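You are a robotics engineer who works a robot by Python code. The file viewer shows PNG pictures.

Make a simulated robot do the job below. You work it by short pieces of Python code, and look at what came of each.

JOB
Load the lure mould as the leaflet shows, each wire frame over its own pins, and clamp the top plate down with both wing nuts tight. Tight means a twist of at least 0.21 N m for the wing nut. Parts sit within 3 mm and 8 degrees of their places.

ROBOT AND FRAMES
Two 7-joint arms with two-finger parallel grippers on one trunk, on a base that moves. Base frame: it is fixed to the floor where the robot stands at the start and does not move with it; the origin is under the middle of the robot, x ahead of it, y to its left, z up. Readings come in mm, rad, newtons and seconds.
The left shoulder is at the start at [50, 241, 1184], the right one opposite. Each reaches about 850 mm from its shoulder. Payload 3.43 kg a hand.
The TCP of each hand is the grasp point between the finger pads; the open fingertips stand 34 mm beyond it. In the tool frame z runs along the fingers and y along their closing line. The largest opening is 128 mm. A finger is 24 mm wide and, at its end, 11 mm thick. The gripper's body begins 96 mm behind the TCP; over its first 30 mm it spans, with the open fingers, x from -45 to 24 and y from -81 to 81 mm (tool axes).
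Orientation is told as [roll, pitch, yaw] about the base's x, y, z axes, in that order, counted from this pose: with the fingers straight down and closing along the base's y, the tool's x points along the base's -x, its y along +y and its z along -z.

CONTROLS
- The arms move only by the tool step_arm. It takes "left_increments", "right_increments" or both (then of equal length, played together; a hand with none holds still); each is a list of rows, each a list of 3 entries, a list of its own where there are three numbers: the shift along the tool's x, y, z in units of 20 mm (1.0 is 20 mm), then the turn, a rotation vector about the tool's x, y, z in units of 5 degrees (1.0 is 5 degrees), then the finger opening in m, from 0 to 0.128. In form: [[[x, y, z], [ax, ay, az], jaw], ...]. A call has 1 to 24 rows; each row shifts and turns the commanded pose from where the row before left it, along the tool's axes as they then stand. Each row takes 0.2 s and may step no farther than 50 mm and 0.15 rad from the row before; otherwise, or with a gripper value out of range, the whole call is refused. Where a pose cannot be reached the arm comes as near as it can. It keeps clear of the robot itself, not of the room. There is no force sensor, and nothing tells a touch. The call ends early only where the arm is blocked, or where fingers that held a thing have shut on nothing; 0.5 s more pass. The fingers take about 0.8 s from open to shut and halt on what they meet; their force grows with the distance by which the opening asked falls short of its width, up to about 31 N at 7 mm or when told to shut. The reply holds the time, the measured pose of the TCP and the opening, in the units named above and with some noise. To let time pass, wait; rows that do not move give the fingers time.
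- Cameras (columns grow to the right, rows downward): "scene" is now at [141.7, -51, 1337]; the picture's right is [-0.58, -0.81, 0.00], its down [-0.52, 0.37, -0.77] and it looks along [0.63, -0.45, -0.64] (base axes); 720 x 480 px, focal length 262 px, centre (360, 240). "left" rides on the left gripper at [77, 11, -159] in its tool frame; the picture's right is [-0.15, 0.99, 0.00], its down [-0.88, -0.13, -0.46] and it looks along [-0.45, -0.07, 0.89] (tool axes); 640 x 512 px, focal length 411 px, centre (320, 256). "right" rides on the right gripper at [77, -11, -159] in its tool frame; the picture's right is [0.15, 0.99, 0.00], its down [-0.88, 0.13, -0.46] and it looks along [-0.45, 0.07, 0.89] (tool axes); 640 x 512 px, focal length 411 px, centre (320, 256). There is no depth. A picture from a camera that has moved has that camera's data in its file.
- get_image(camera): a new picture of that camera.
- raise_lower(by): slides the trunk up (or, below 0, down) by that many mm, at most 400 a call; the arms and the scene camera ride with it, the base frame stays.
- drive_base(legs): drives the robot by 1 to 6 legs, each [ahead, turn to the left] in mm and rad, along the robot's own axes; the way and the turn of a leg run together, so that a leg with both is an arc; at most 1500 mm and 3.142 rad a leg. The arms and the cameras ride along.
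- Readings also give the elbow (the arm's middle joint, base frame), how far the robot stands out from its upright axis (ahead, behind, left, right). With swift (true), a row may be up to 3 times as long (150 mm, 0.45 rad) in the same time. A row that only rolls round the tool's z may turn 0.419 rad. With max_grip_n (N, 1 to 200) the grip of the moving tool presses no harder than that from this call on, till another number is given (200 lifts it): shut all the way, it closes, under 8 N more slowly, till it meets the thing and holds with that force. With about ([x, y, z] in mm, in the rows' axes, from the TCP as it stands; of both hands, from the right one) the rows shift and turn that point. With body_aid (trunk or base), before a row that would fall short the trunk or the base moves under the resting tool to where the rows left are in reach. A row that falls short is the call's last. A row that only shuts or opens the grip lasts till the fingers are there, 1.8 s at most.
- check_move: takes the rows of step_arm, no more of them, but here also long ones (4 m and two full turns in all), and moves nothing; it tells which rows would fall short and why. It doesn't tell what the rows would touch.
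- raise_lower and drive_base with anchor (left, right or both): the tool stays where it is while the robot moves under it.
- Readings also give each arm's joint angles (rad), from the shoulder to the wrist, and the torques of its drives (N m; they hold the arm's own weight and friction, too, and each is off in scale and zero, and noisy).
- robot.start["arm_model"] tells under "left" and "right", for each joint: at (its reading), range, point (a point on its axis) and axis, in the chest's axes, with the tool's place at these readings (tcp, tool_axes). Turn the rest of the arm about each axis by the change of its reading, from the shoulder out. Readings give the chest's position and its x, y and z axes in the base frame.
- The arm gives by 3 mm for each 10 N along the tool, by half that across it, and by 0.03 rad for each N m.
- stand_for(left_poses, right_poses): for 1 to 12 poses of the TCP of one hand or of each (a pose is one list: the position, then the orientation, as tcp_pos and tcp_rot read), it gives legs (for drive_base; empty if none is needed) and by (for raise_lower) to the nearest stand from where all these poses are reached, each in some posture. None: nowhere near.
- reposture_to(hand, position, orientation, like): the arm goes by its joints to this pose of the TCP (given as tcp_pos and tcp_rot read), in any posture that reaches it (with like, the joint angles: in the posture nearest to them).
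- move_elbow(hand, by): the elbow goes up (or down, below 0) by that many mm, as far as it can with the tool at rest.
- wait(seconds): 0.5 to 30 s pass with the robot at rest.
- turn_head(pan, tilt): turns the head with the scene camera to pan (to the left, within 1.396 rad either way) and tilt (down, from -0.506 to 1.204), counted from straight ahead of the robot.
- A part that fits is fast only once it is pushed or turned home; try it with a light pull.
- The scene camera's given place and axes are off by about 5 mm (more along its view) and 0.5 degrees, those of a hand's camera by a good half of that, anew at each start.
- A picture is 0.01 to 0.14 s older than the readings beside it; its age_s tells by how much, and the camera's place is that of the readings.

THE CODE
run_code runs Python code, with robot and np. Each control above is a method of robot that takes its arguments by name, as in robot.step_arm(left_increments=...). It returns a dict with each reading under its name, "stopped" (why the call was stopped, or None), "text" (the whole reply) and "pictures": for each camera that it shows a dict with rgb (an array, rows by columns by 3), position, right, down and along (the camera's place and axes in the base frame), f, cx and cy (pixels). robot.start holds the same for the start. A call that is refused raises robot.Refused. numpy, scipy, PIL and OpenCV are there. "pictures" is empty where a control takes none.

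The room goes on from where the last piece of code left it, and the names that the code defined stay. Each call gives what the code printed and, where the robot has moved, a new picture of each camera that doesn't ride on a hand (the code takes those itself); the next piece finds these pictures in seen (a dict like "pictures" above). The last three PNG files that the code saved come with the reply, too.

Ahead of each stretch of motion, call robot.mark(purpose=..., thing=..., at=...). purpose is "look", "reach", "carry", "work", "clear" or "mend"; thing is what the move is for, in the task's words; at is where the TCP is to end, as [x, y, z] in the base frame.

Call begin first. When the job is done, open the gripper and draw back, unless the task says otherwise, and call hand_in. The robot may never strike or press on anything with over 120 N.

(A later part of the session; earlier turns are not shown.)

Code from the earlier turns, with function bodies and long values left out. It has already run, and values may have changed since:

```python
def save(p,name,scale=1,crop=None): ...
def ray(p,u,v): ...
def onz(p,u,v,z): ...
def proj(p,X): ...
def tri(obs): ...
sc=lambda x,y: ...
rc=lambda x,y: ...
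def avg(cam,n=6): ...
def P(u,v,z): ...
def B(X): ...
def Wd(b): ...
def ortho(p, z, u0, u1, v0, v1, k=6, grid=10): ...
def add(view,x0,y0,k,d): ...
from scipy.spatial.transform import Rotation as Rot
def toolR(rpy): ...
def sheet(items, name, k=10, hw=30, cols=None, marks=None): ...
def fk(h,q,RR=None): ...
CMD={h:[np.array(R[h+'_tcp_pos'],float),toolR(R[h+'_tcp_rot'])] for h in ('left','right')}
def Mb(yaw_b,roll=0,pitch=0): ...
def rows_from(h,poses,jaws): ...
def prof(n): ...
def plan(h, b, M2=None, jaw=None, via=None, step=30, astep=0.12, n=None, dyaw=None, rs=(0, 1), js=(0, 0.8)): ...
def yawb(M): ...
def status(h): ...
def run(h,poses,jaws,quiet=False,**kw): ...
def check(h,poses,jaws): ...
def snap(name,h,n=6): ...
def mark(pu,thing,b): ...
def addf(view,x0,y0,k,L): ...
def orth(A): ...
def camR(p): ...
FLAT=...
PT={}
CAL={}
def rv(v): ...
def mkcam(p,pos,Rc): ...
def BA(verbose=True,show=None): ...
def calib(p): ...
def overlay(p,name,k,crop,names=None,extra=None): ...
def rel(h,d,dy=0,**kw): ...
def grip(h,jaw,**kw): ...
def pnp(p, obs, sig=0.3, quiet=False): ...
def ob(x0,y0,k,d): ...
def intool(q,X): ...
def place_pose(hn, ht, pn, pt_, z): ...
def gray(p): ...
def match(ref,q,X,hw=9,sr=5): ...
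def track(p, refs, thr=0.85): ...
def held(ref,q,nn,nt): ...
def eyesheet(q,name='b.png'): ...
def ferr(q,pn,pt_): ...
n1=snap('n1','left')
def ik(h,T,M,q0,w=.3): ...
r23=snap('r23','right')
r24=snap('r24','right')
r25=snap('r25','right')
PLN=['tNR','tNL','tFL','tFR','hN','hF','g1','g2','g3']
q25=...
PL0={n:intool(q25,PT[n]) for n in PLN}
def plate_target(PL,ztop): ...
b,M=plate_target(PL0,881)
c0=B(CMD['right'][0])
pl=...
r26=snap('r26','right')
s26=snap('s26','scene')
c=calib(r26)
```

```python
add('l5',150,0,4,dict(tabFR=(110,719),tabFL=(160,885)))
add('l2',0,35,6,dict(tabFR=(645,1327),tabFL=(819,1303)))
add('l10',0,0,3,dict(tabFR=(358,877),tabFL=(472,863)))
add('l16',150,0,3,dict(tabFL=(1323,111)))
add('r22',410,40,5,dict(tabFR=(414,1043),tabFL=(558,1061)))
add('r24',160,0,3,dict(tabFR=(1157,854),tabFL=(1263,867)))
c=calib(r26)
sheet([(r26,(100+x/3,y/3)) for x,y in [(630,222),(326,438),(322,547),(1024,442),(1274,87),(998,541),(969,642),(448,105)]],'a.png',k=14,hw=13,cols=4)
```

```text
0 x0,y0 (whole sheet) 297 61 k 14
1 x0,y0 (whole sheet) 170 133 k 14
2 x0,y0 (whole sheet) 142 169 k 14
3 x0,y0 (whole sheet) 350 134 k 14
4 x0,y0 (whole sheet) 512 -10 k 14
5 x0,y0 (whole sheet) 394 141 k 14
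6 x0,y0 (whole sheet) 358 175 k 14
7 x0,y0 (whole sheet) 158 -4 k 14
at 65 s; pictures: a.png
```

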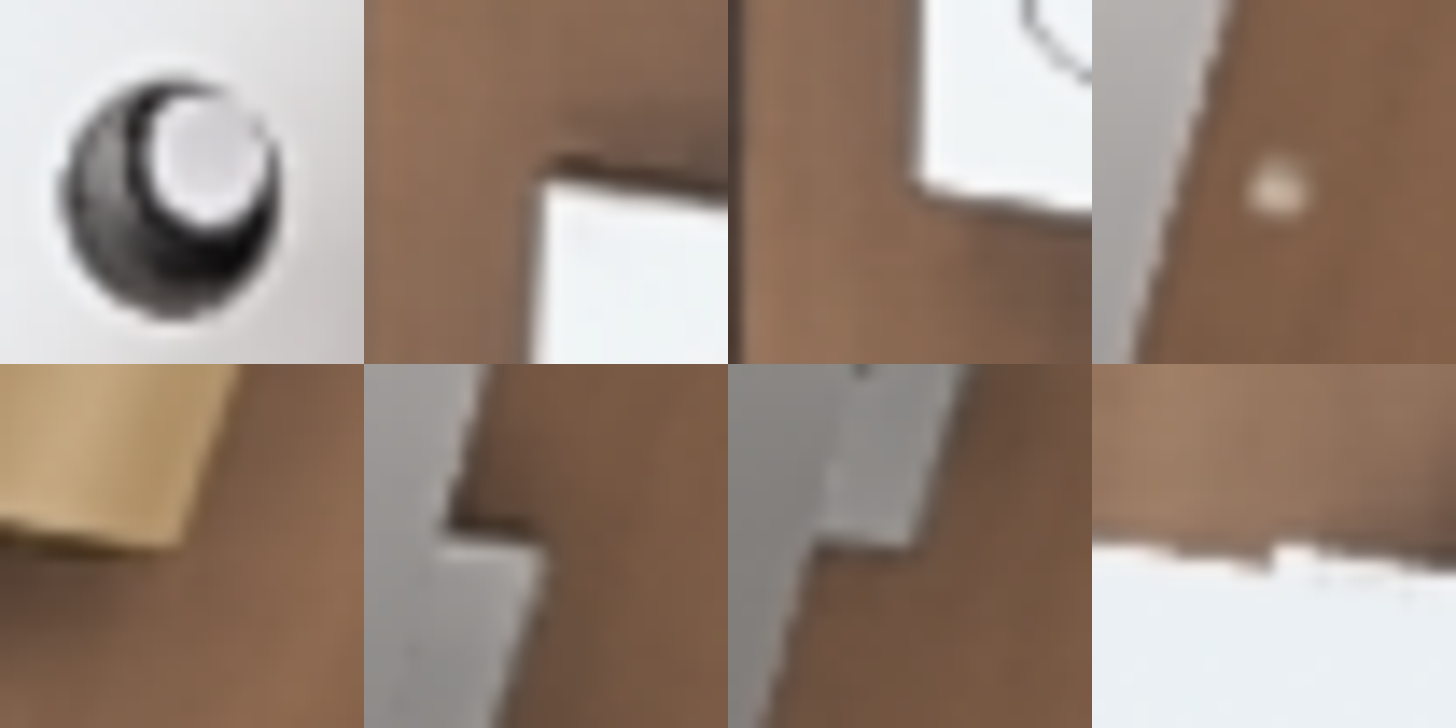

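```python
for n,x0,y0,x,y in [('stL',297,61,210,160),('tabNL',170,133,542,178),('tabNR',142,169,916,184),('crumb',350,134,1278,189),('bFR',512,-10,180,549),('tabFL',394,141,549,545),('tabFR',358,175,912,546),('mNL',158,-4,1273,545)]:
    add('r26',x0,y0,14,{n:(x,y)})
[g for g in FLAT if 'tabNL' in g][0].extend(['tabFL','tabFR'])
BA(False,show=['stL','stR','tabFL','tabFR','tabNL','tabNR'])
def plate_in_tool(p,obs):
    q=pnp(r25,[(PT[n],uv) for n,uv in obs.items()]);return {n:intool(q,PT[n]) for n in PLN}
PL=plate_in_tool(r26,{n:(100+x/3,y/3) for n,(x,y) in dict(tNR=(393,101),tNL=(1066,214),hN=(627.8,225.3),hF=(691.5,955),g1=(471,474),g2=(686.5,462),g3=(910.5,451)).items()})
def perr(q):
    a=B(q['T']+q['M']@PL['hN']);b=B(q['T']+q['M']@PL['hF']);ea,eb=B(PT['stL'])-a,B(PT['stR'])-b
    print('L',a.round(2),'need',ea.round(2),'R',b.round(2),'need',eb.round(2),'corner z',[round((q['T']+q['M']@PL[n])[2],1) for n in PLN[:4]])
    t,M=plate_target(PL,a[2]);print('d',(t-B(q['T'])).round(2),(yawb(M)-yawb(q['M'])).round(2))
perr(CAL['r26'])
```

```text
cost 336.7274058998538 549
{'left': array([ 1.032, -1.183,  0.833, -0.664, -1.818, -5.476]), 'right': array([-0.585, -0.636,  0.706, -0.648,  4.458,  0.243]), 'scene': array([-3.289, -0.648,  5.617,  7.683, -7.797,  3.586])} fg [11.578  0.942 31.219 -0.114] sd [0.179 0.69  1.293 0.873 0.804 0.838 0.229 0.706 1.299 1.056 0.928 0.891] [0.069 0.086 1.443 0.235]
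r22 [ 687.37 -547.39  959.21] [-0.03  0.1  -0.56]
r23 [ 599.65 -600.66 1000.21] [ 0.02  0.03 -0.01]
r24 [ 696.54 -551.25  890.39] [-0.18  0.21 -0.57]
r26 [ 661.36 -391.32  922.03] [ -0.24   0.17 -90.4 ]
stL [ 648.22 -325.97  863.34] {'l1': array([-0.,  1.])}
stR [ 677.35 -454.4   863.35] 
tabNL [ 590.96 -377.67  826.16] 
tabNR [ 590.78 -401.06  826.15] 
bFR [ 757.39 -290.57  829.65] {'r26': array([-0.9, -0.3])}
tabFR [ 732.25 -402.22  826.18] 
tabFL [ 732.44 -378.85  826.22] 
pnp [ 696.36 -550.74  890.24] [-0.18  0.12 -0.53] res [[-0.1, 0.2], [0.1, 0.1], [0.0, 0.0], [-0.2, 0.1], [0.1, -0.1], [0.1, -0.1], [0.0, -0.2]]
L [ 647.5  -326.22  882.36] need [  0.71   0.25 -19.02] R [ 676.79 -454.3   882.2 ] need [  0.57  -0.1  -18.86] corner z [np.float64(882.4), np.float64(882.3), np.float64(882.2), np.float64(882.3)]
d [0.59 0.11 0.08] [ 0.06 -0.05 -0.1 ]
at 65 s; pictures: none, as the robot has not moved
```

```python
c=CAL['r26']
EXR=[onz(c,100+1223/3,511/3,822.4)]
REF26=[(c,['tabNL','tabNR','bFR']+EXR)]
def track(p,refs,thr=.85,hw=9,quiet=False):
    q=calib(p)
    for it in range(2):
        obs=[];used=[]
        for ref,ns in refs:
            for n in ns:
                X=PT[n] if isinstance(n,str) else n
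                uv,s=match(ref,q,X,hw=hw,sr=6 if it==0 else 3)
                if s>thr: obs.append((X,uv));used.append((n if isinstance(n,str) else '*',round(s,2)))
        if len(obs)<2: print('track: too few',used);return q
        q=pnp(p,obs,quiet=quiet or it==0)
    if not quiet: print(used)
    return q
REF26=[(c,['tabNL','tabNR','bFR','crumb','tabFL','tabFR']+EXR)]
run('right',*rel('right',[.55,.1,-7.2],dy=-.08,n=3))
q=track(snap('r27','right'),REF26,hw=5);perr(q)
def holesheet(q,name='b.png'):
    a,b=proj(q,q['T']+q['M']@PL['hN']),proj(q,q['T']+q['M']@PL['hF']);sheet([(q,a,[a,proj(q,PT['stL'])]),(q,b,[b,proj(q,PT['stR'])])],name,k=14,hw=18)
holesheet(q)
```

```text
right t 66.1 meas [ 663.2 -391.3  913.7] [ -0.29   0.17 -90.6 ] cmd [ 662.4 -391.   913.7] [ -0.17   0.14 -90.55] fk [ 663.3 -392.1  911.8] jaw 31.5 stop None
   q [1.408, 0.55, -1.482, 1.833, -1.698, 1.609, -0.405] tau [15.99, 0.86, 7.41, 1.38, -0.13, -0.06, 0.03] elbow [ 523. -657. 1142.] chest z 1181.7
pnp [ 662.42 -391.34  913.45] [ -0.3    0.22 -90.75] res [[0.0, -0.1], [0.0, -0.1], [0.0, 0.0], [-0.0, 0.0], [0.1, 0.1], [-0.1, -0.0], [-0.0, 0.1]]
[('tabNL', 1.0), ('tabNR', 1.0), ('bFR', 0.99), ('crumb', 1.0), ('tabFL', 0.99), ('tabFR', 0.99), ('*', 0.98)]
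L [ 648.93 -326.12  873.85] need [ -0.71   0.16 -10.51] R [ 677.41 -454.38  873.55] need [ -0.06  -0.02 -10.2 ] corner z [np.float64(873.9), np.float64(873.7), np.float64(873.5), np.float64(873.7)]
d [-0.46  0.14  0.15] [ 0.12 -0.1   0.26]
0 x0,y0 (whole sheet) 291 57 k 14
1 x0,y0 (whole sheet) 276 300 k 14
at 66 s; pictures: scene, b.png
```

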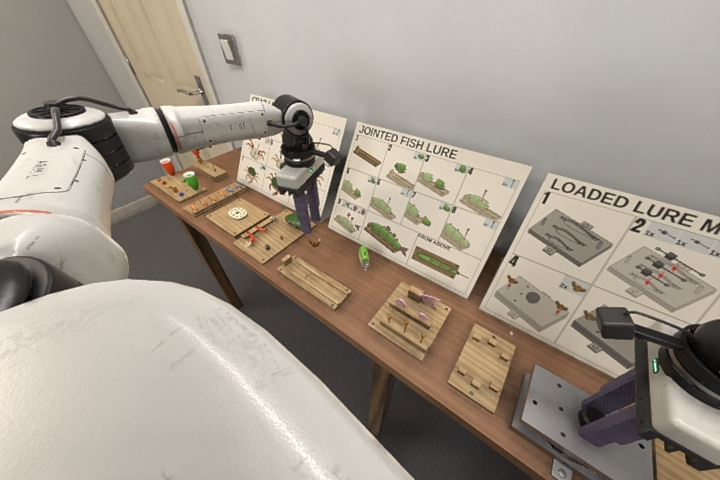

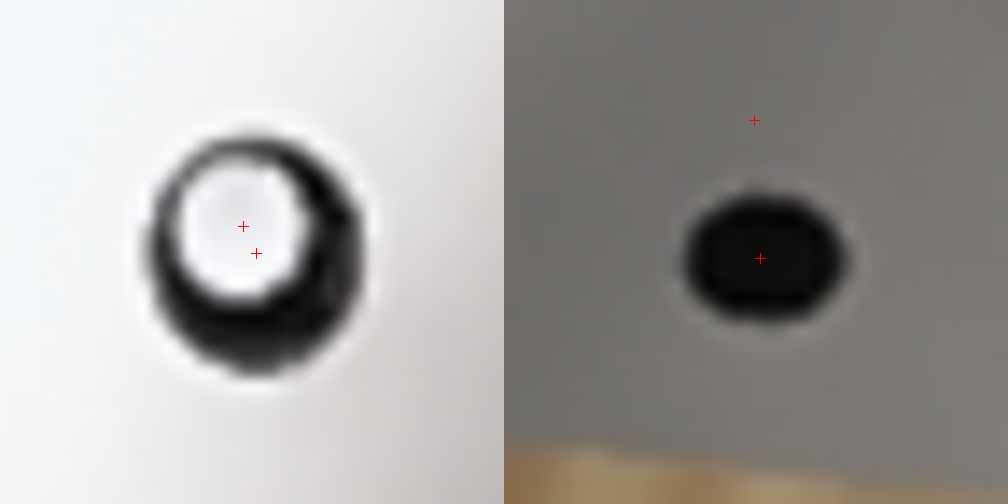

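```python
c0=B(CMD['right'][0])
run('right',*rel('right',[-.35,.1,-4.5],dy=.15,n=3,via=[c0+[-.35,.1,0]],rs=(0,.3)))
q=track(snap('r28','right'),REF26,hw=5);perr(q);holesheet(q)
```

```text
right t 67.0 meas [ 661.6 -390.5  908.7] [ -0.17   0.17 -90.6 ] cmd [ 662.1 -390.9  909.2] [ -0.17   0.14 -90.4 ] fk [ 662.1 -392.1  907.8] jaw 31.5 stop None
   q [1.401, 0.552, -1.487, 1.838, -1.707, 1.602, -0.4] tau [15.27, -0.05, 7.09, 1.41, -0.02, 0.04, 0.02] elbow [ 526. -658. 1139.] chest z 1181.7
pnp [ 661.22 -391.61  909.3 ] [ -0.19   0.23 -90.88] res [[0.0, -0.1], [-0.1, -0.2], [0.1, 0.1], [0.0, -0.0], [0.2, 0.1], [-0.2, -0.0], [-0.1, 0.1]]
[('tabNL', 1.0), ('tabNR', 1.0), ('bFR', 0.99), ('crumb', 1.0), ('tabFL', 0.99), ('tabFR', 0.99), ('*', 0.99)]
L [ 647.95 -326.36  869.69] need [ 0.27  0.39 -6.35] R [ 676.15 -454.68  869.42] need [ 1.21  0.28 -6.07] corner z [np.float64(869.7), np.float64(869.7), np.float64(869.4), np.float64(869.4)]
d [0.73 0.41 0.14] [ 0.02 -0.11  0.39]
0 x0,y0 (whole sheet) 291 57 k 14
1 x0,y0 (whole sheet) 276 300 k 14
at 67 s; pictures: scene, b.png
```

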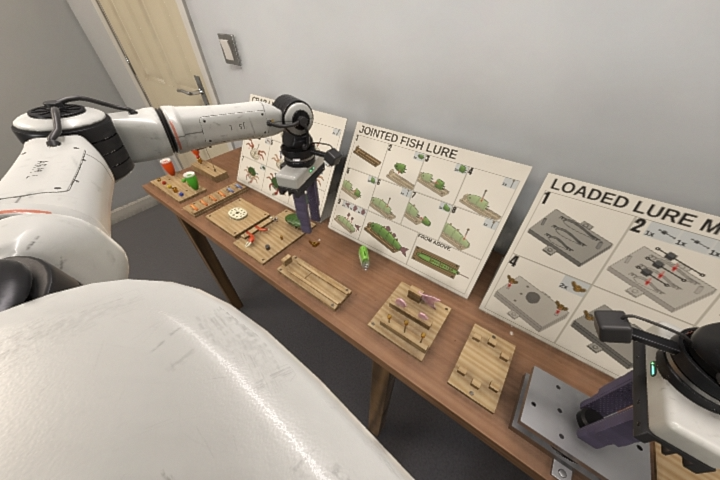

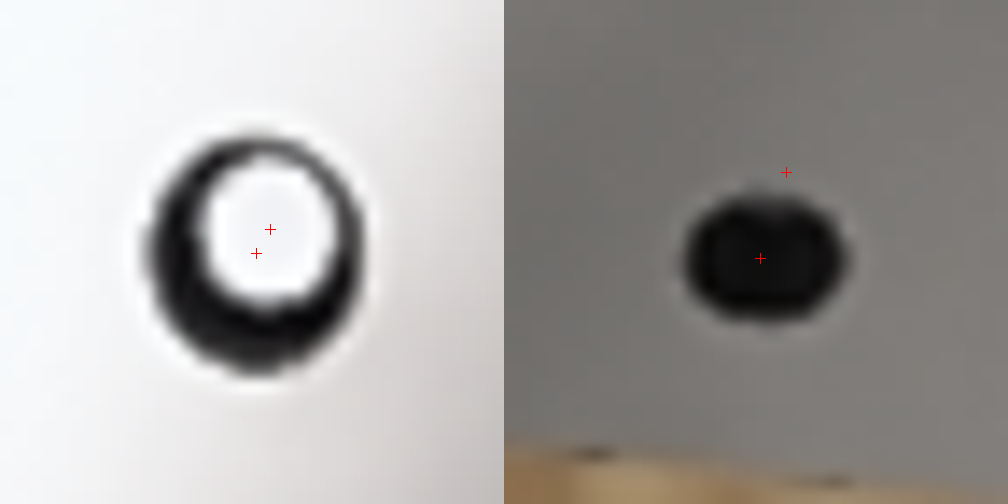

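```python
run('right',*rel('right',[.25,.2,-12],dy=.1,n=4))
REF26=[(CAL['r26'],['tabNL','tabNR','bFR','crumb']+EXR)]
q=track(snap('r29','right'),REF26,hw=6);perr(q);holesheet(q)
```

```text
right t 68.0 meas [ 661.  -391.4  898.1] [ -0.17   0.23 -90.14] cmd [ 662.3 -390.7  897.2] [ -0.17   0.14 -90.3 ] fk [ 662.9 -391.4  895.9] jaw 31.5 stop None
   q [1.382, 0.546, -1.501, 1.827, -1.73, 1.585, -0.412] tau [15.31, -0.2, 7.19, 1.24, 0.06, -0.05, 0.01] elbow [ 525. -659. 1134.] chest z 1181.7
pnp [ 661.65 -390.56  897.87] [ -0.18   0.16 -90.32] res [[-0.1, -0.1], [0.1, -0.1], [0.1, 0.0], [-0.0, -0.0], [-0.0, 0.2]]
[('tabNL', 1.0), ('tabNR', 0.99), ('bFR', 1.0), ('crumb', 0.99), ('*', 0.99)]
L [ 647.75 -325.48  858.17] need [ 0.47 -0.48  5.17] R [ 677.19 -453.53  858.06] need [ 0.16 -0.88  5.29] corner z [np.float64(858.2), np.float64(858.2), np.float64(858.0), np.float64(858.1)]
d [ 0.3  -0.64  0.06] [ 0.01 -0.05 -0.17]
0 x0,y0 (whole sheet) 291 57 k 14
1 x0,y0 (whole sheet) 276 300 k 14
at 68 s; pictures: scene, b.png
```

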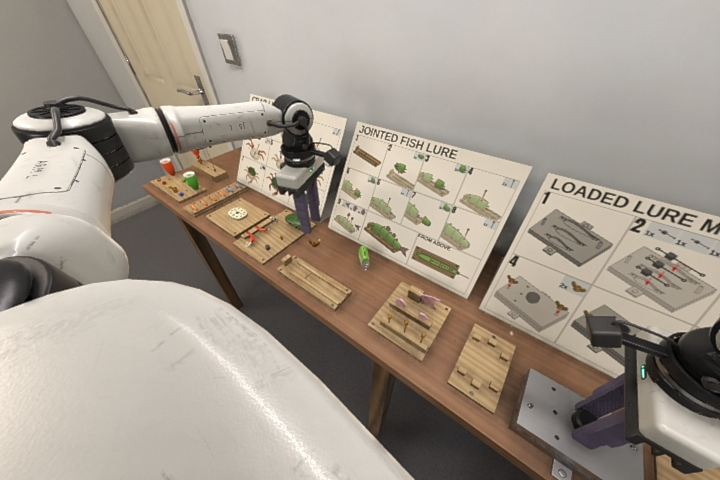

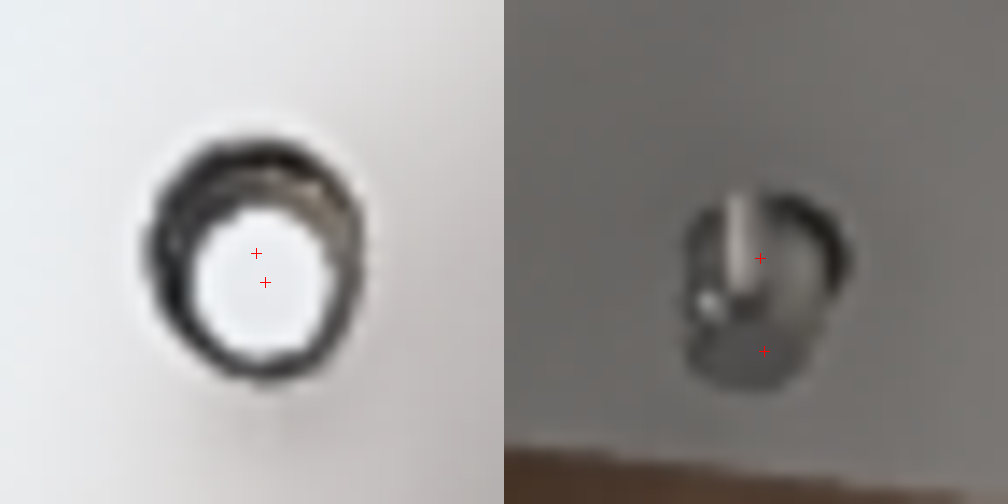

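```python
run('right',*rel('right',[0,-.3,-13.3],n=5))
q=track(snap('r30','right'),REF26,hw=6);perr(q);holesheet(q)
s30=snap('s30','scene');save(s30,'a.png',8,(490,350,660,480))
```

```text
right t 69.3 meas [ 662.1 -390.5  890.1] [ -0.17   0.11 -90.26] cmd [ 662.3 -391.   883.9] [ -0.17   0.14 -90.3 ] fk [ 661.  -390.6  889.9] jaw 31.5 stop None
   q [1.368, 0.545, -1.51, 1.82, -1.744, 1.571, -0.415] tau [9.84, -0.45, 3.71, 0.42, -0.38, -0.87, -0.14] elbow [ 521. -657. 1128.] chest z 1183.6
pnp [ 661.43 -390.23  889.84] [ -0.16   0.14 -90.42] res [[0.1, -0.1], [-0.1, -0.1], [0.1, 0.0], [-0.1, 0.0], [-0.0, 0.1]]
[('tabNL', 1.0), ('tabNR', 0.99), ('bFR', 0.99), ('crumb', 0.99), ('*', 0.99)]
L [ 647.64 -325.15  850.11] need [ 0.57 -0.81 13.23] R [ 676.88 -453.24  850.07] need [ 0.48 -1.16 13.28] corner z [np.float64(850.1), np.float64(850.1), np.float64(850.1), np.float64(850.0)]
d [ 0.53 -0.97  0.02] [-0.01 -0.02 -0.07]
0 x0,y0 (whole sheet) 291 57 k 14
1 x0,y0 (whole sheet) 276 300 k 14
at 69 s; pictures: scene, b.png, a.png
```

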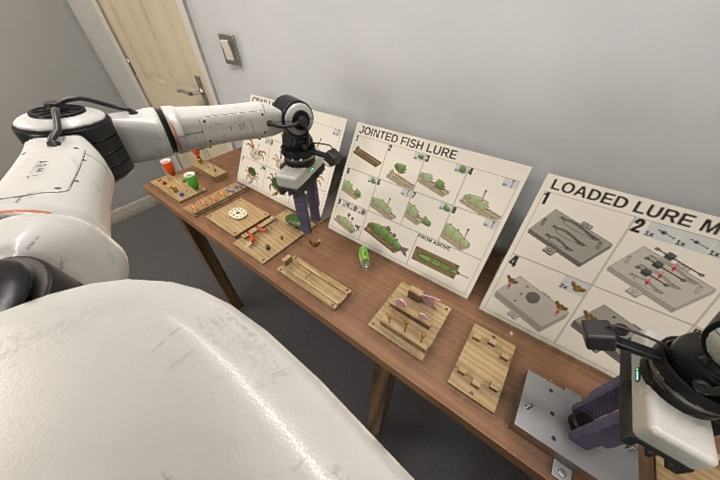

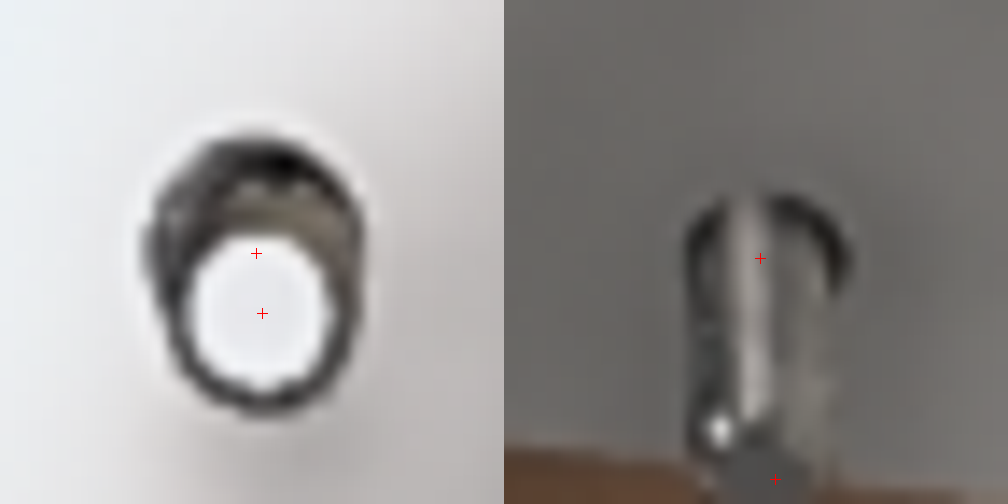

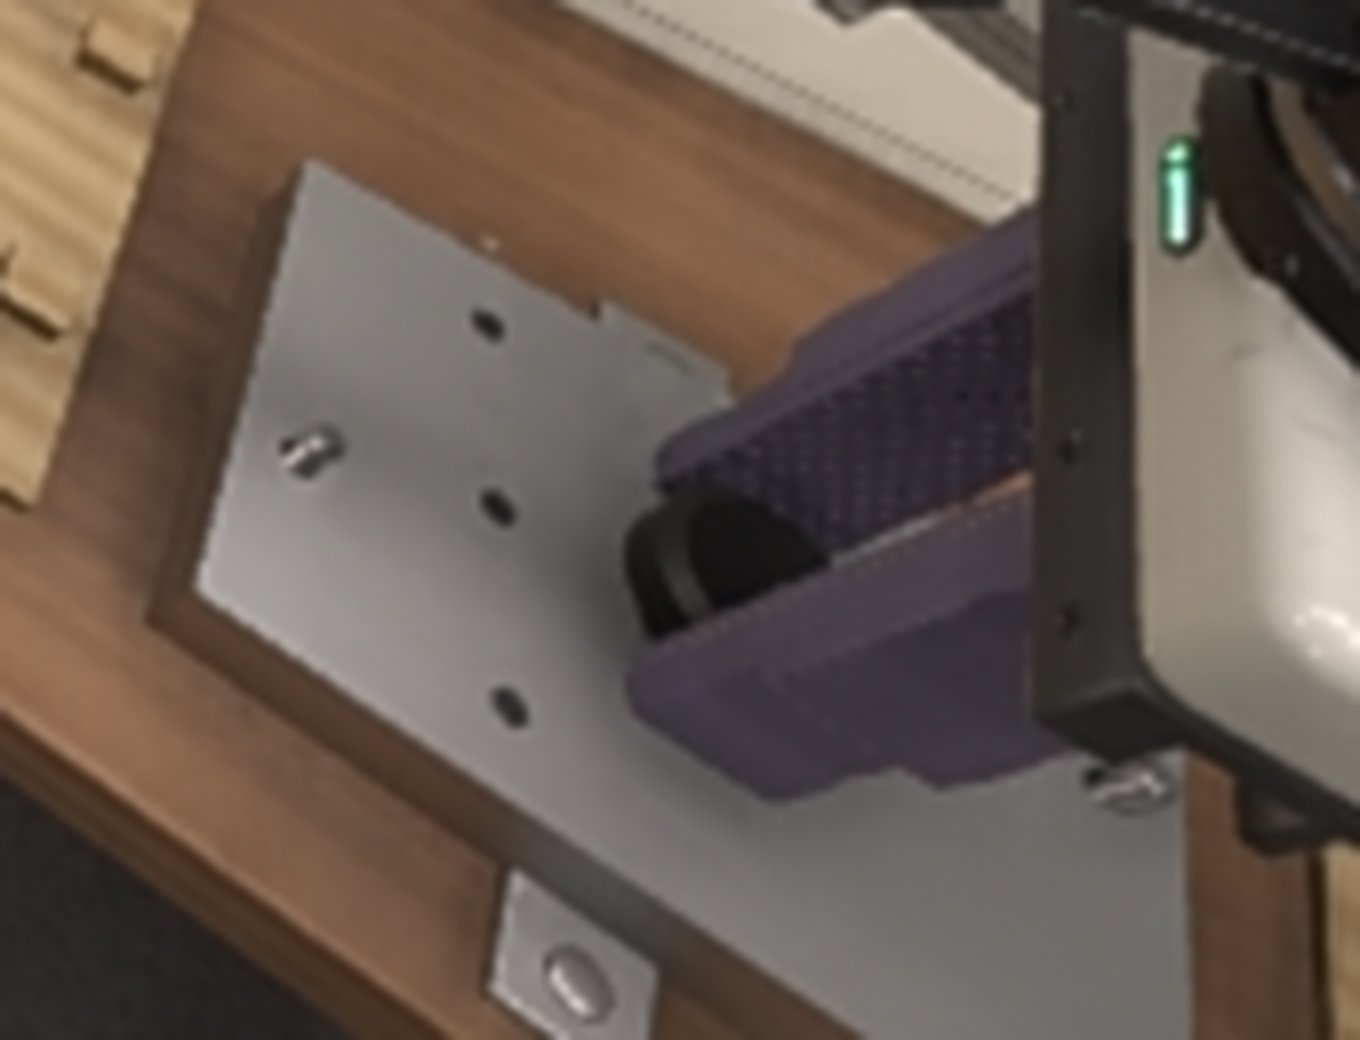

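```python
def stretch(p,g=.6):
    q=dict(p);q['rgb']=(255*(p['rgb']/255.)**g).astype(np.uint8);return q
items=[]
for v,n in [('r23','tNL'),('r23','tNR'),('r21','tNL'),('l1','tFL')]:
    c=CAL[v];ms=[proj(c,PT[n]-[0,0,t]) for t in (0,10,13,16)];items.append((c,ms[1],ms))
c=calib(s26);X=CAL['r26']['T']+CAL['r26']['M']@PL['tNR'];ms=[proj(c,X-[0,0,t]) for t in (0,10,13,16)];items.append((stretch(c),ms[1],ms))
c=calib(s30);X=PT['mNL'];ms=[proj(c,X+[0,0,t]) for t in (-15,0,10,13)];items.append((stretch(c),ms[1],ms))
sheet(items,'a.png',k=20,hw=12,cols=3)
save(stretch(s30),'b.png',14,(505,400,600,480))
```

```text
0 x0,y0 (whole sheet) 424 190 k 20
1 x0,y0 (whole sheet) 281 172 k 20
2 x0,y0 (whole sheet) 390 197 k 20
3 x0,y0 (whole sheet) 190 321 k 20
4 x0,y0 (whole sheet) 485 384 k 20
5 x0,y0 (whole sheet) 451 389 k 20
at 69 s; pictures: a.png, b.png
```

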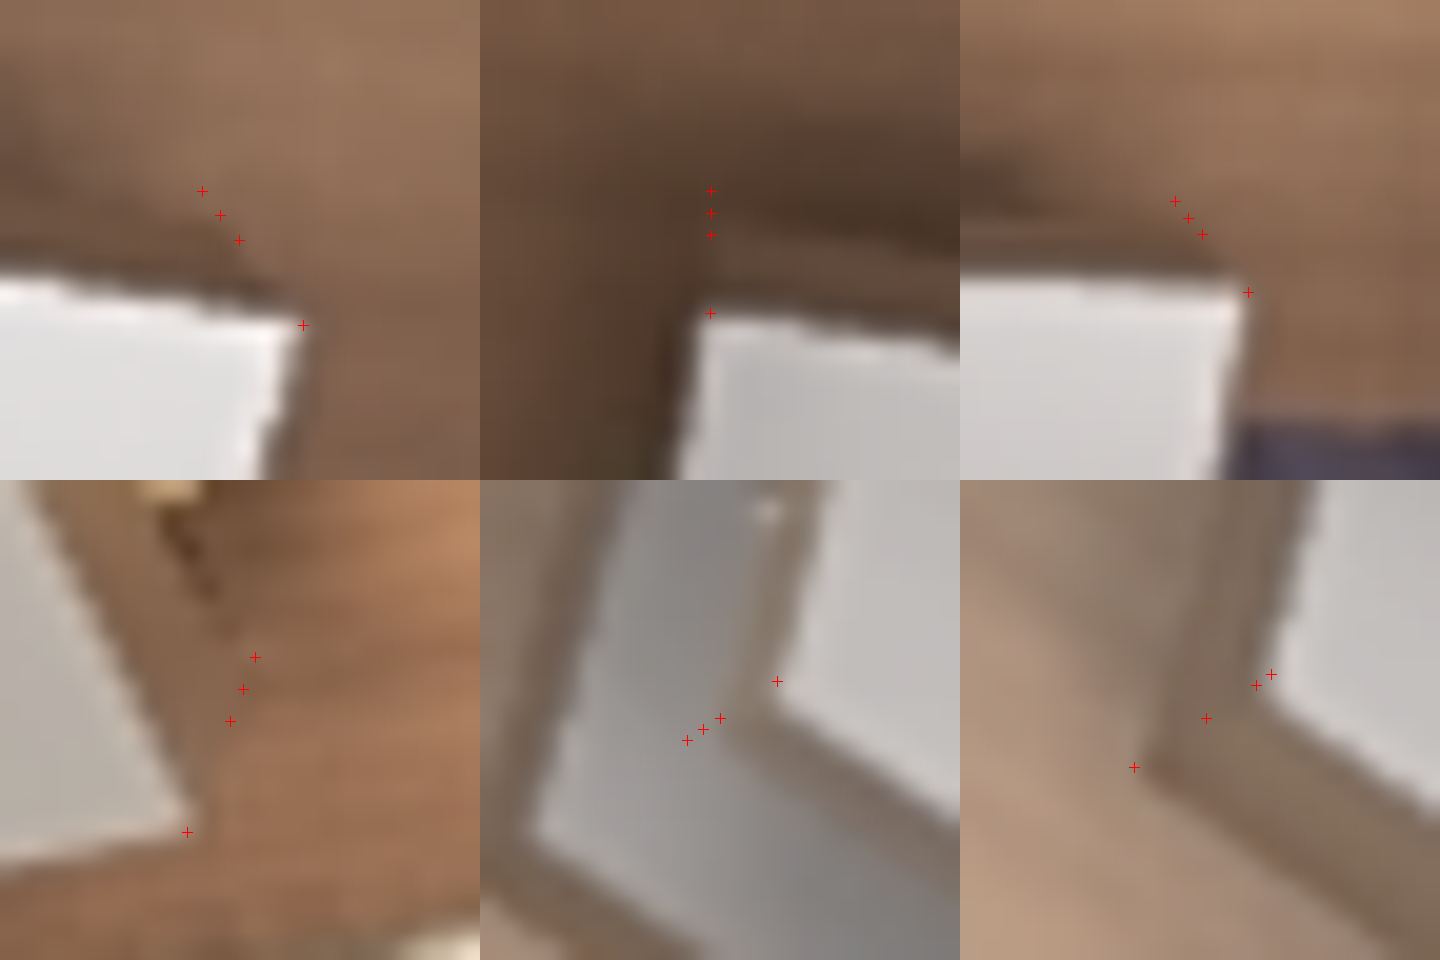

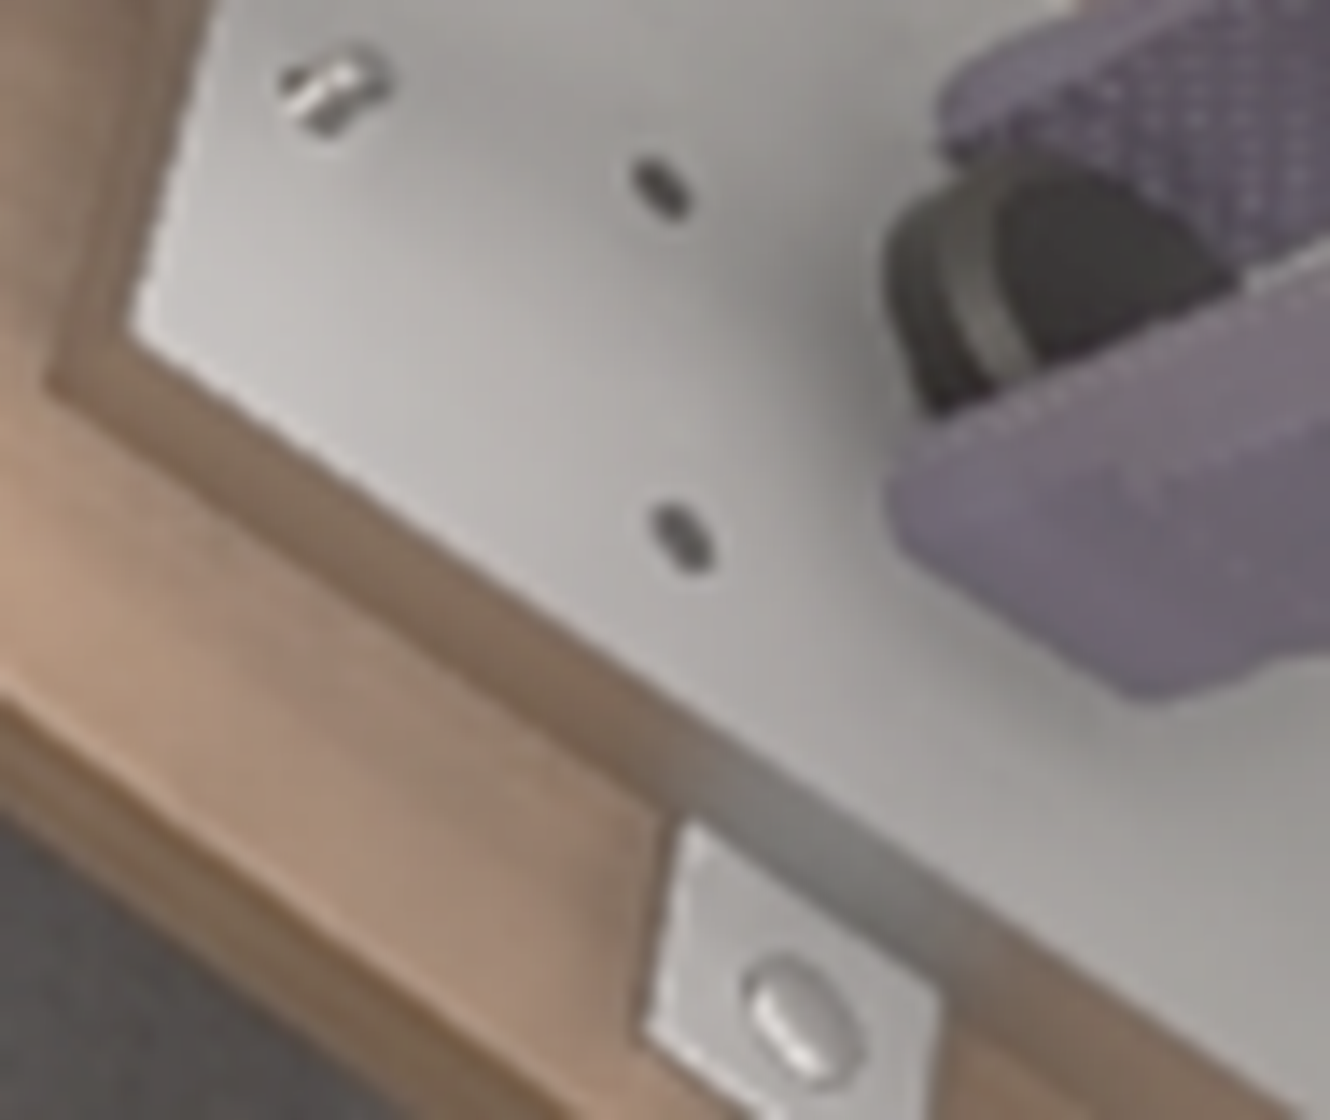

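```python
c=calib(n1)
ctr=onz(c,260+464/8,150+293/8,832.6);print('nut2',B(ctr))
for z in (836,838,840,842):
    a,b=onz(c,260+417/8,150+147/8,z),onz(c,260+505/8,150+478/8,z);d=B(b)-B(a);print(z,B((a+b)/2).round(1),np.linalg.norm(a-b),np.degrees(np.arctan2(d[1],d[0])))
c=CAL['r22'];print('nut1',B(PT['n1c']))
for z in (836,838,840,842):
    a,b=onz(c,130+712/12,170+420/12,z),onz(c,130+316/12,170+614/12,z);d=B(b)-B(a);print(z,B((a+b)/2).round(1),np.linalg.norm(a-b),np.degrees(np.arctan2(d[1],d[0])))
yaw1=np.degrees(np.arctan2(d[1],d[0]))
mark('clear','top plate',[662,-391,935])
ps,js=rel('right',[0,0,5],n=1)
run('right',ps+[ps[-1]],[0.0,0.046])
r31=snap('r31','right')
q31=track(r31,REF26,hw=6)
c0=B(CMD['right'][0]);b=np.array([731.2,-647.7,880.])
mark('reach','right wing nut',[731.2,-647.7,856.5])
pl=plan('right',b,Mb(yaw1),0.028,via=[[c0[0],c0[1],955],[c0[0],c0[1]-5,955],[b[0]-5,b[1]+15,945],[b[0],b[1],935]],step=32,rs=(.15,.85),js=(.35,.8))
print([B(p[0]).round(0).tolist() for p in pl[0]])
overlay(q31,'b.png',3,(100,0,560,370),names=['stL','stR','mNL','mFL','mNR','mFR','tabNL','tabNR'])
```

```text
nut2 [736.641 225.077 832.6  ]
836 [736.6 225.9 836. ] 27.737573881713697 113.23591324019361
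838 [736.7 225.2 838. ] 27.5137035700871 113.235913240194
840 [736.8 224.6 840. ] 27.28983325846048 113.23591324019343
842 [736.9 223.9 842. ] 27.065962946833885 113.23591324019357
nut1 [ 731.205 -647.769  832.857]
836 [ 732.7 -648.9  836. ] 28.94385791659769 -56.33449016653167
838 [ 731.9 -648.2  838. ] 28.73831988202853 -56.33449016653186
840 [ 731.  -647.6  840. ] 28.53278184745939 -56.33449016653154
842 [ 730.1 -646.9  842. ] 28.327243812890227 -56.33449016653172
right t 70.2 meas [ 661.5 -391.1  888.8] [ -0.17   0.23 -90.26] cmd [ 662.3 -391.   888.9] [ -0.17   0.14 -90.3 ] fk [ 662.2 -391.4  889.3] jaw 46.5 stop None
   q [1.368, 0.546, -1.51, 1.822, -1.745, 1.569, -0.414] tau [13.11, 0.43, 5.96, 1.38, -0.04, -0.05, -0.03] elbow [ 521. -657. 1128.] chest z 1183.2
pnp [ 661.56 -390.03  888.77] [ -0.13   0.23 -90.42] res [[0.0, -0.1], [-0.1, -0.1], [0.0, 0.2], [0.0, -0.1], [0.0, 0.1]]
[('tabNL', 1.0), ('tabNR', 0.99), ('bFR', 0.99), ('crumb', 0.99), ('*', 0.99)]
[[662.0, -391.0, 896.0], [663.0, -392.0, 911.0], [665.0, -404.0, 931.0], [673.0, -431.0, 942.0], [680.0, -460.0, 945.0], [688.0, -489.0, 945.0], [696.0, -518.0, 944.0], [703.0, -547.0, 942.0], [711.0, -575.0, 938.0], [719.0, -604.0, 931.0], [726.0, -630.0, 920.0], [730.0, -645.0, 902.0], [731.0, -648.0, 887.0], [731.0, -648.0, 880.0]]
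stL 628 240; stR 693 1008; mNL 410 108; mFL 1044 216; mNR 366 933; mFR 837 991; tabNL 279 485; tabNR 278 607;
at 70 s; pictures: scene, b.png
```

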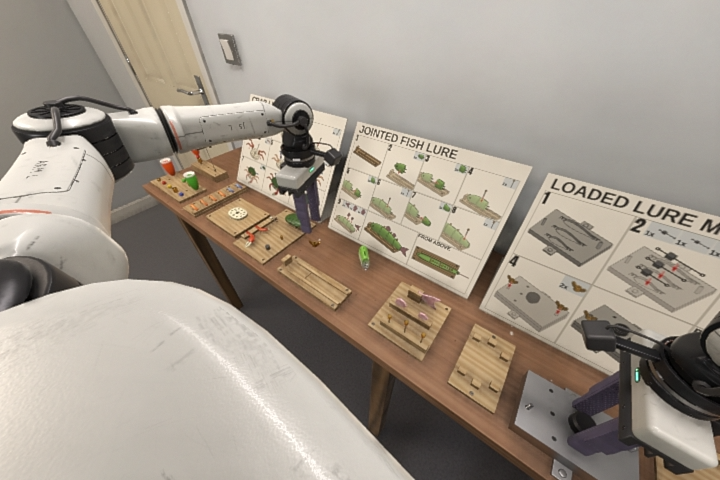

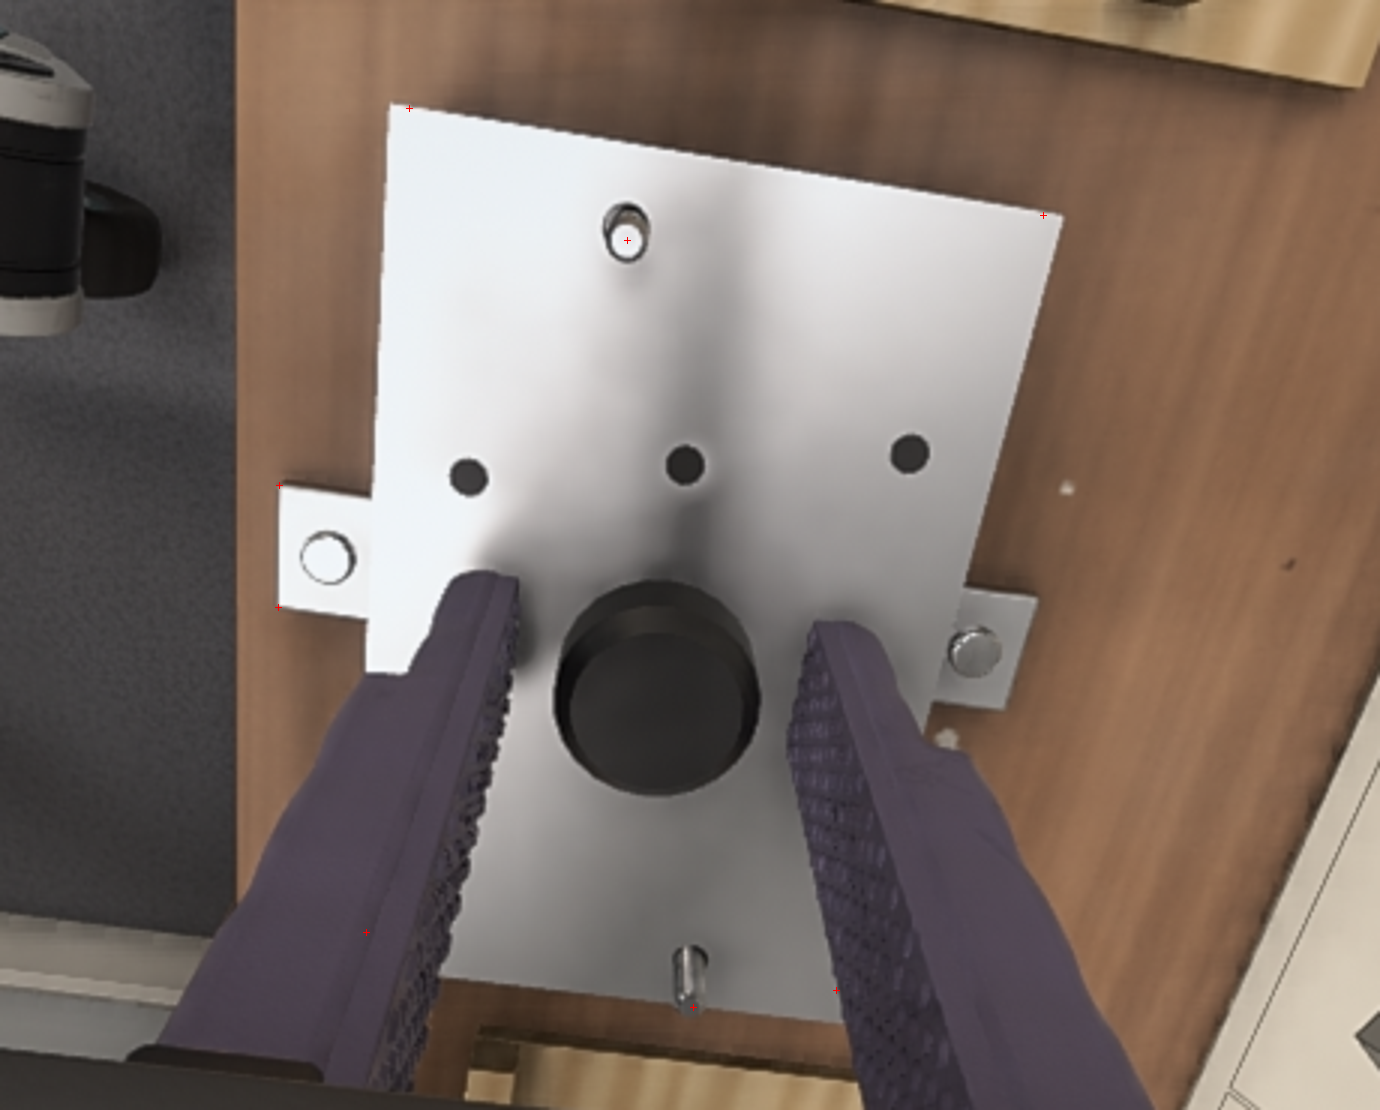

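```python
b=np.array([731.2,-647.7,857.3])
pl=plan('right',b,Mb(yaw1),0.028,via=[[c0[0],c0[1],955],[c0[0],c0[1]-5,955],[b[0],b[1]+5,945],[b[0],b[1],935]],step=28,rs=(.15,.8),js=(.35,.75))
print([B(p[0]).round(0).tolist() for p in pl[0]])
run('right',*pl)
r32=snap('r32','right')
overlay(r32,'a.png',2,(0,0,640,380),names=['n1c'])
overlay(r32,'b.png',10,(260,170,380,280),names=['n1c'])
```

```text
[[662.0, -391.0, 894.0], [662.0, -392.0, 907.0], [664.0, -398.0, 925.0], [670.0, -420.0, 938.0], [677.0, -446.0, 943.0], [684.0, -473.0, 945.0], [691.0, -500.0, 945.0], [699.0, -526.0, 943.0], [706.0, -553.0, 940.0], [713.0, -579.0, 935.0], [720.0, -605.0, 928.0], [726.0, -629.0, 915.0], [730.0, -644.0, 894.0], [731.0, -647.0, 875.0], [731.0, -648.0, 863.0], [731.0, -648.0, 857.0]]
right t 73.8 meas [ 731.4 -646.9  856.5] [  0.06   0.17 -56.4 ] cmd [ 731.2 -647.7  857.3] [  0.     0.   -56.33] fk [ 731.5 -647.1  856.5] jaw 28.4 stop None
   q [1.309, 0.895, -1.457, 1.379, -1.712, 1.45, -1.794] tau [13.66, 2.4, 5.85, 1.0, -0.09, -0.08, -0.02] elbow [ 447. -733. 1129.] chest z 1183.3
n1c 635 458; 
n1c 576 588;
at 74 s; pictures: scene, a.png, b.png
```

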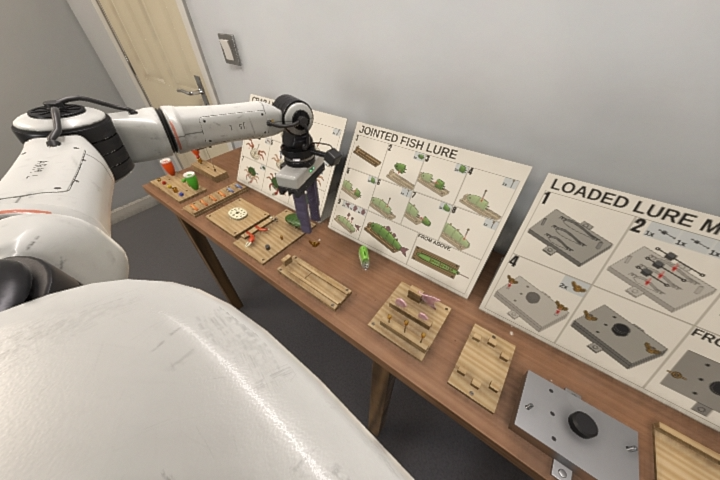

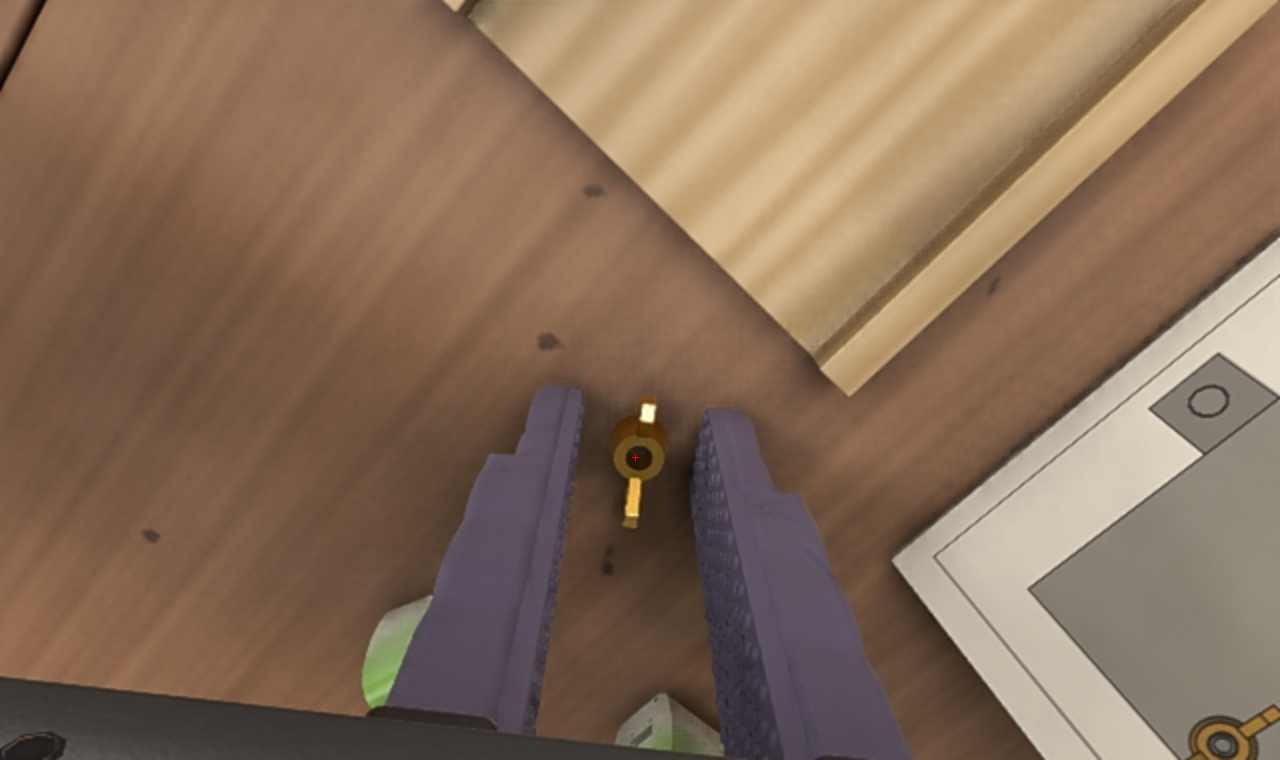

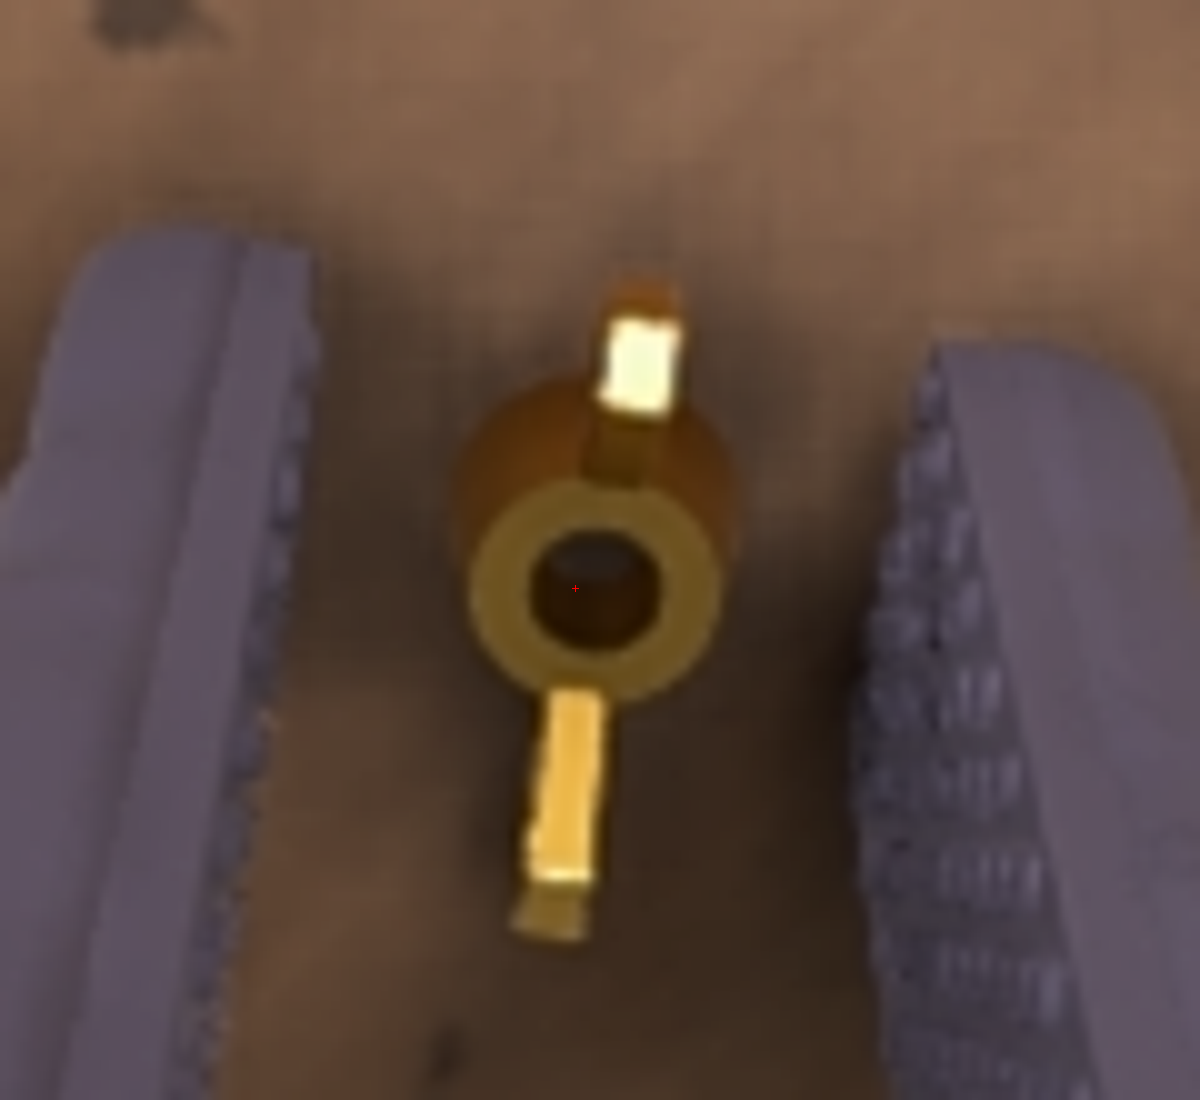

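```python
c22=CAL['r22']
SP=[onz(c22,x/2,y/2,822.4) for x,y in [(370,326),(463,300),(272.5,443.6)]]
q=pnp(r32,[(PT['n1c'],(260+59.6,170+59.1)),(SP[0],(547/2,342/2)),(SP[1],(593/2,191/2)),(SP[2],(608/2,568/2))])
print('nut in tool',intool(q,PT['n1c']))
for nm,(x,y,z) in dict(topL=(468,591,832.8),topR=(724,591,832.8),boreL=(529,591,832.8),boreR=(663,591,832.8),botL=(447,510,822.4),botR=(745,510,822.4),wN=(641,366,839.5),wF=(553,912,839.5),wNo=(643,280,835)).items(): print(nm,intool(q,onz(q,260+x/10,170+y/10,z)).round(2))
grip('right',0.0,max_grip_n=20)
r33=snap('r33','right')
overlay(r33,'b.png',10,(260,170,380,280),names=['n1c'])
q32=q
```

```text
pnp [ 730.88 -647.57  856.19] [  0.02   0.15 -56.46] res [[-0.1, -0.3], [0.4, 0.3], [0.1, -0.1], [-0.5, 0.2]]
nut in tool [-0.402  0.151 23.334]
topL [-1.5  -5.85 23.39]
topR [ 0.31  6.32 23.4 ]
boreL [-1.07 -2.95 23.39]
boreR [-0.12  3.42 23.39]
botL [-1.76 -7.14 33.79]
botR [ 0.44  7.7  33.8 ]
wN [13.46  0.16 16.73]
wF [-14.64   0.23  16.65]
wNo [15.96 -0.08 21.23]
right t 75.5 meas [ 731.3 -647.   856.8] [  0.06   0.17 -56.4 ] cmd [ 731.2 -647.7  857.3] [  0.     0.   -56.33] fk [ 731.6 -648.3  857.6] jaw 12.6 stop None
   q [1.311, 0.895, -1.456, 1.375, -1.71, 1.454, -1.798] tau [14.03, 1.99, 5.85, 1.08, -0.01, -0.02, -0.02] elbow [ 447. -737. 1131.] chest z 1183.3
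n1c 576 580;
at 76 s; pictures: scene, b.png
```

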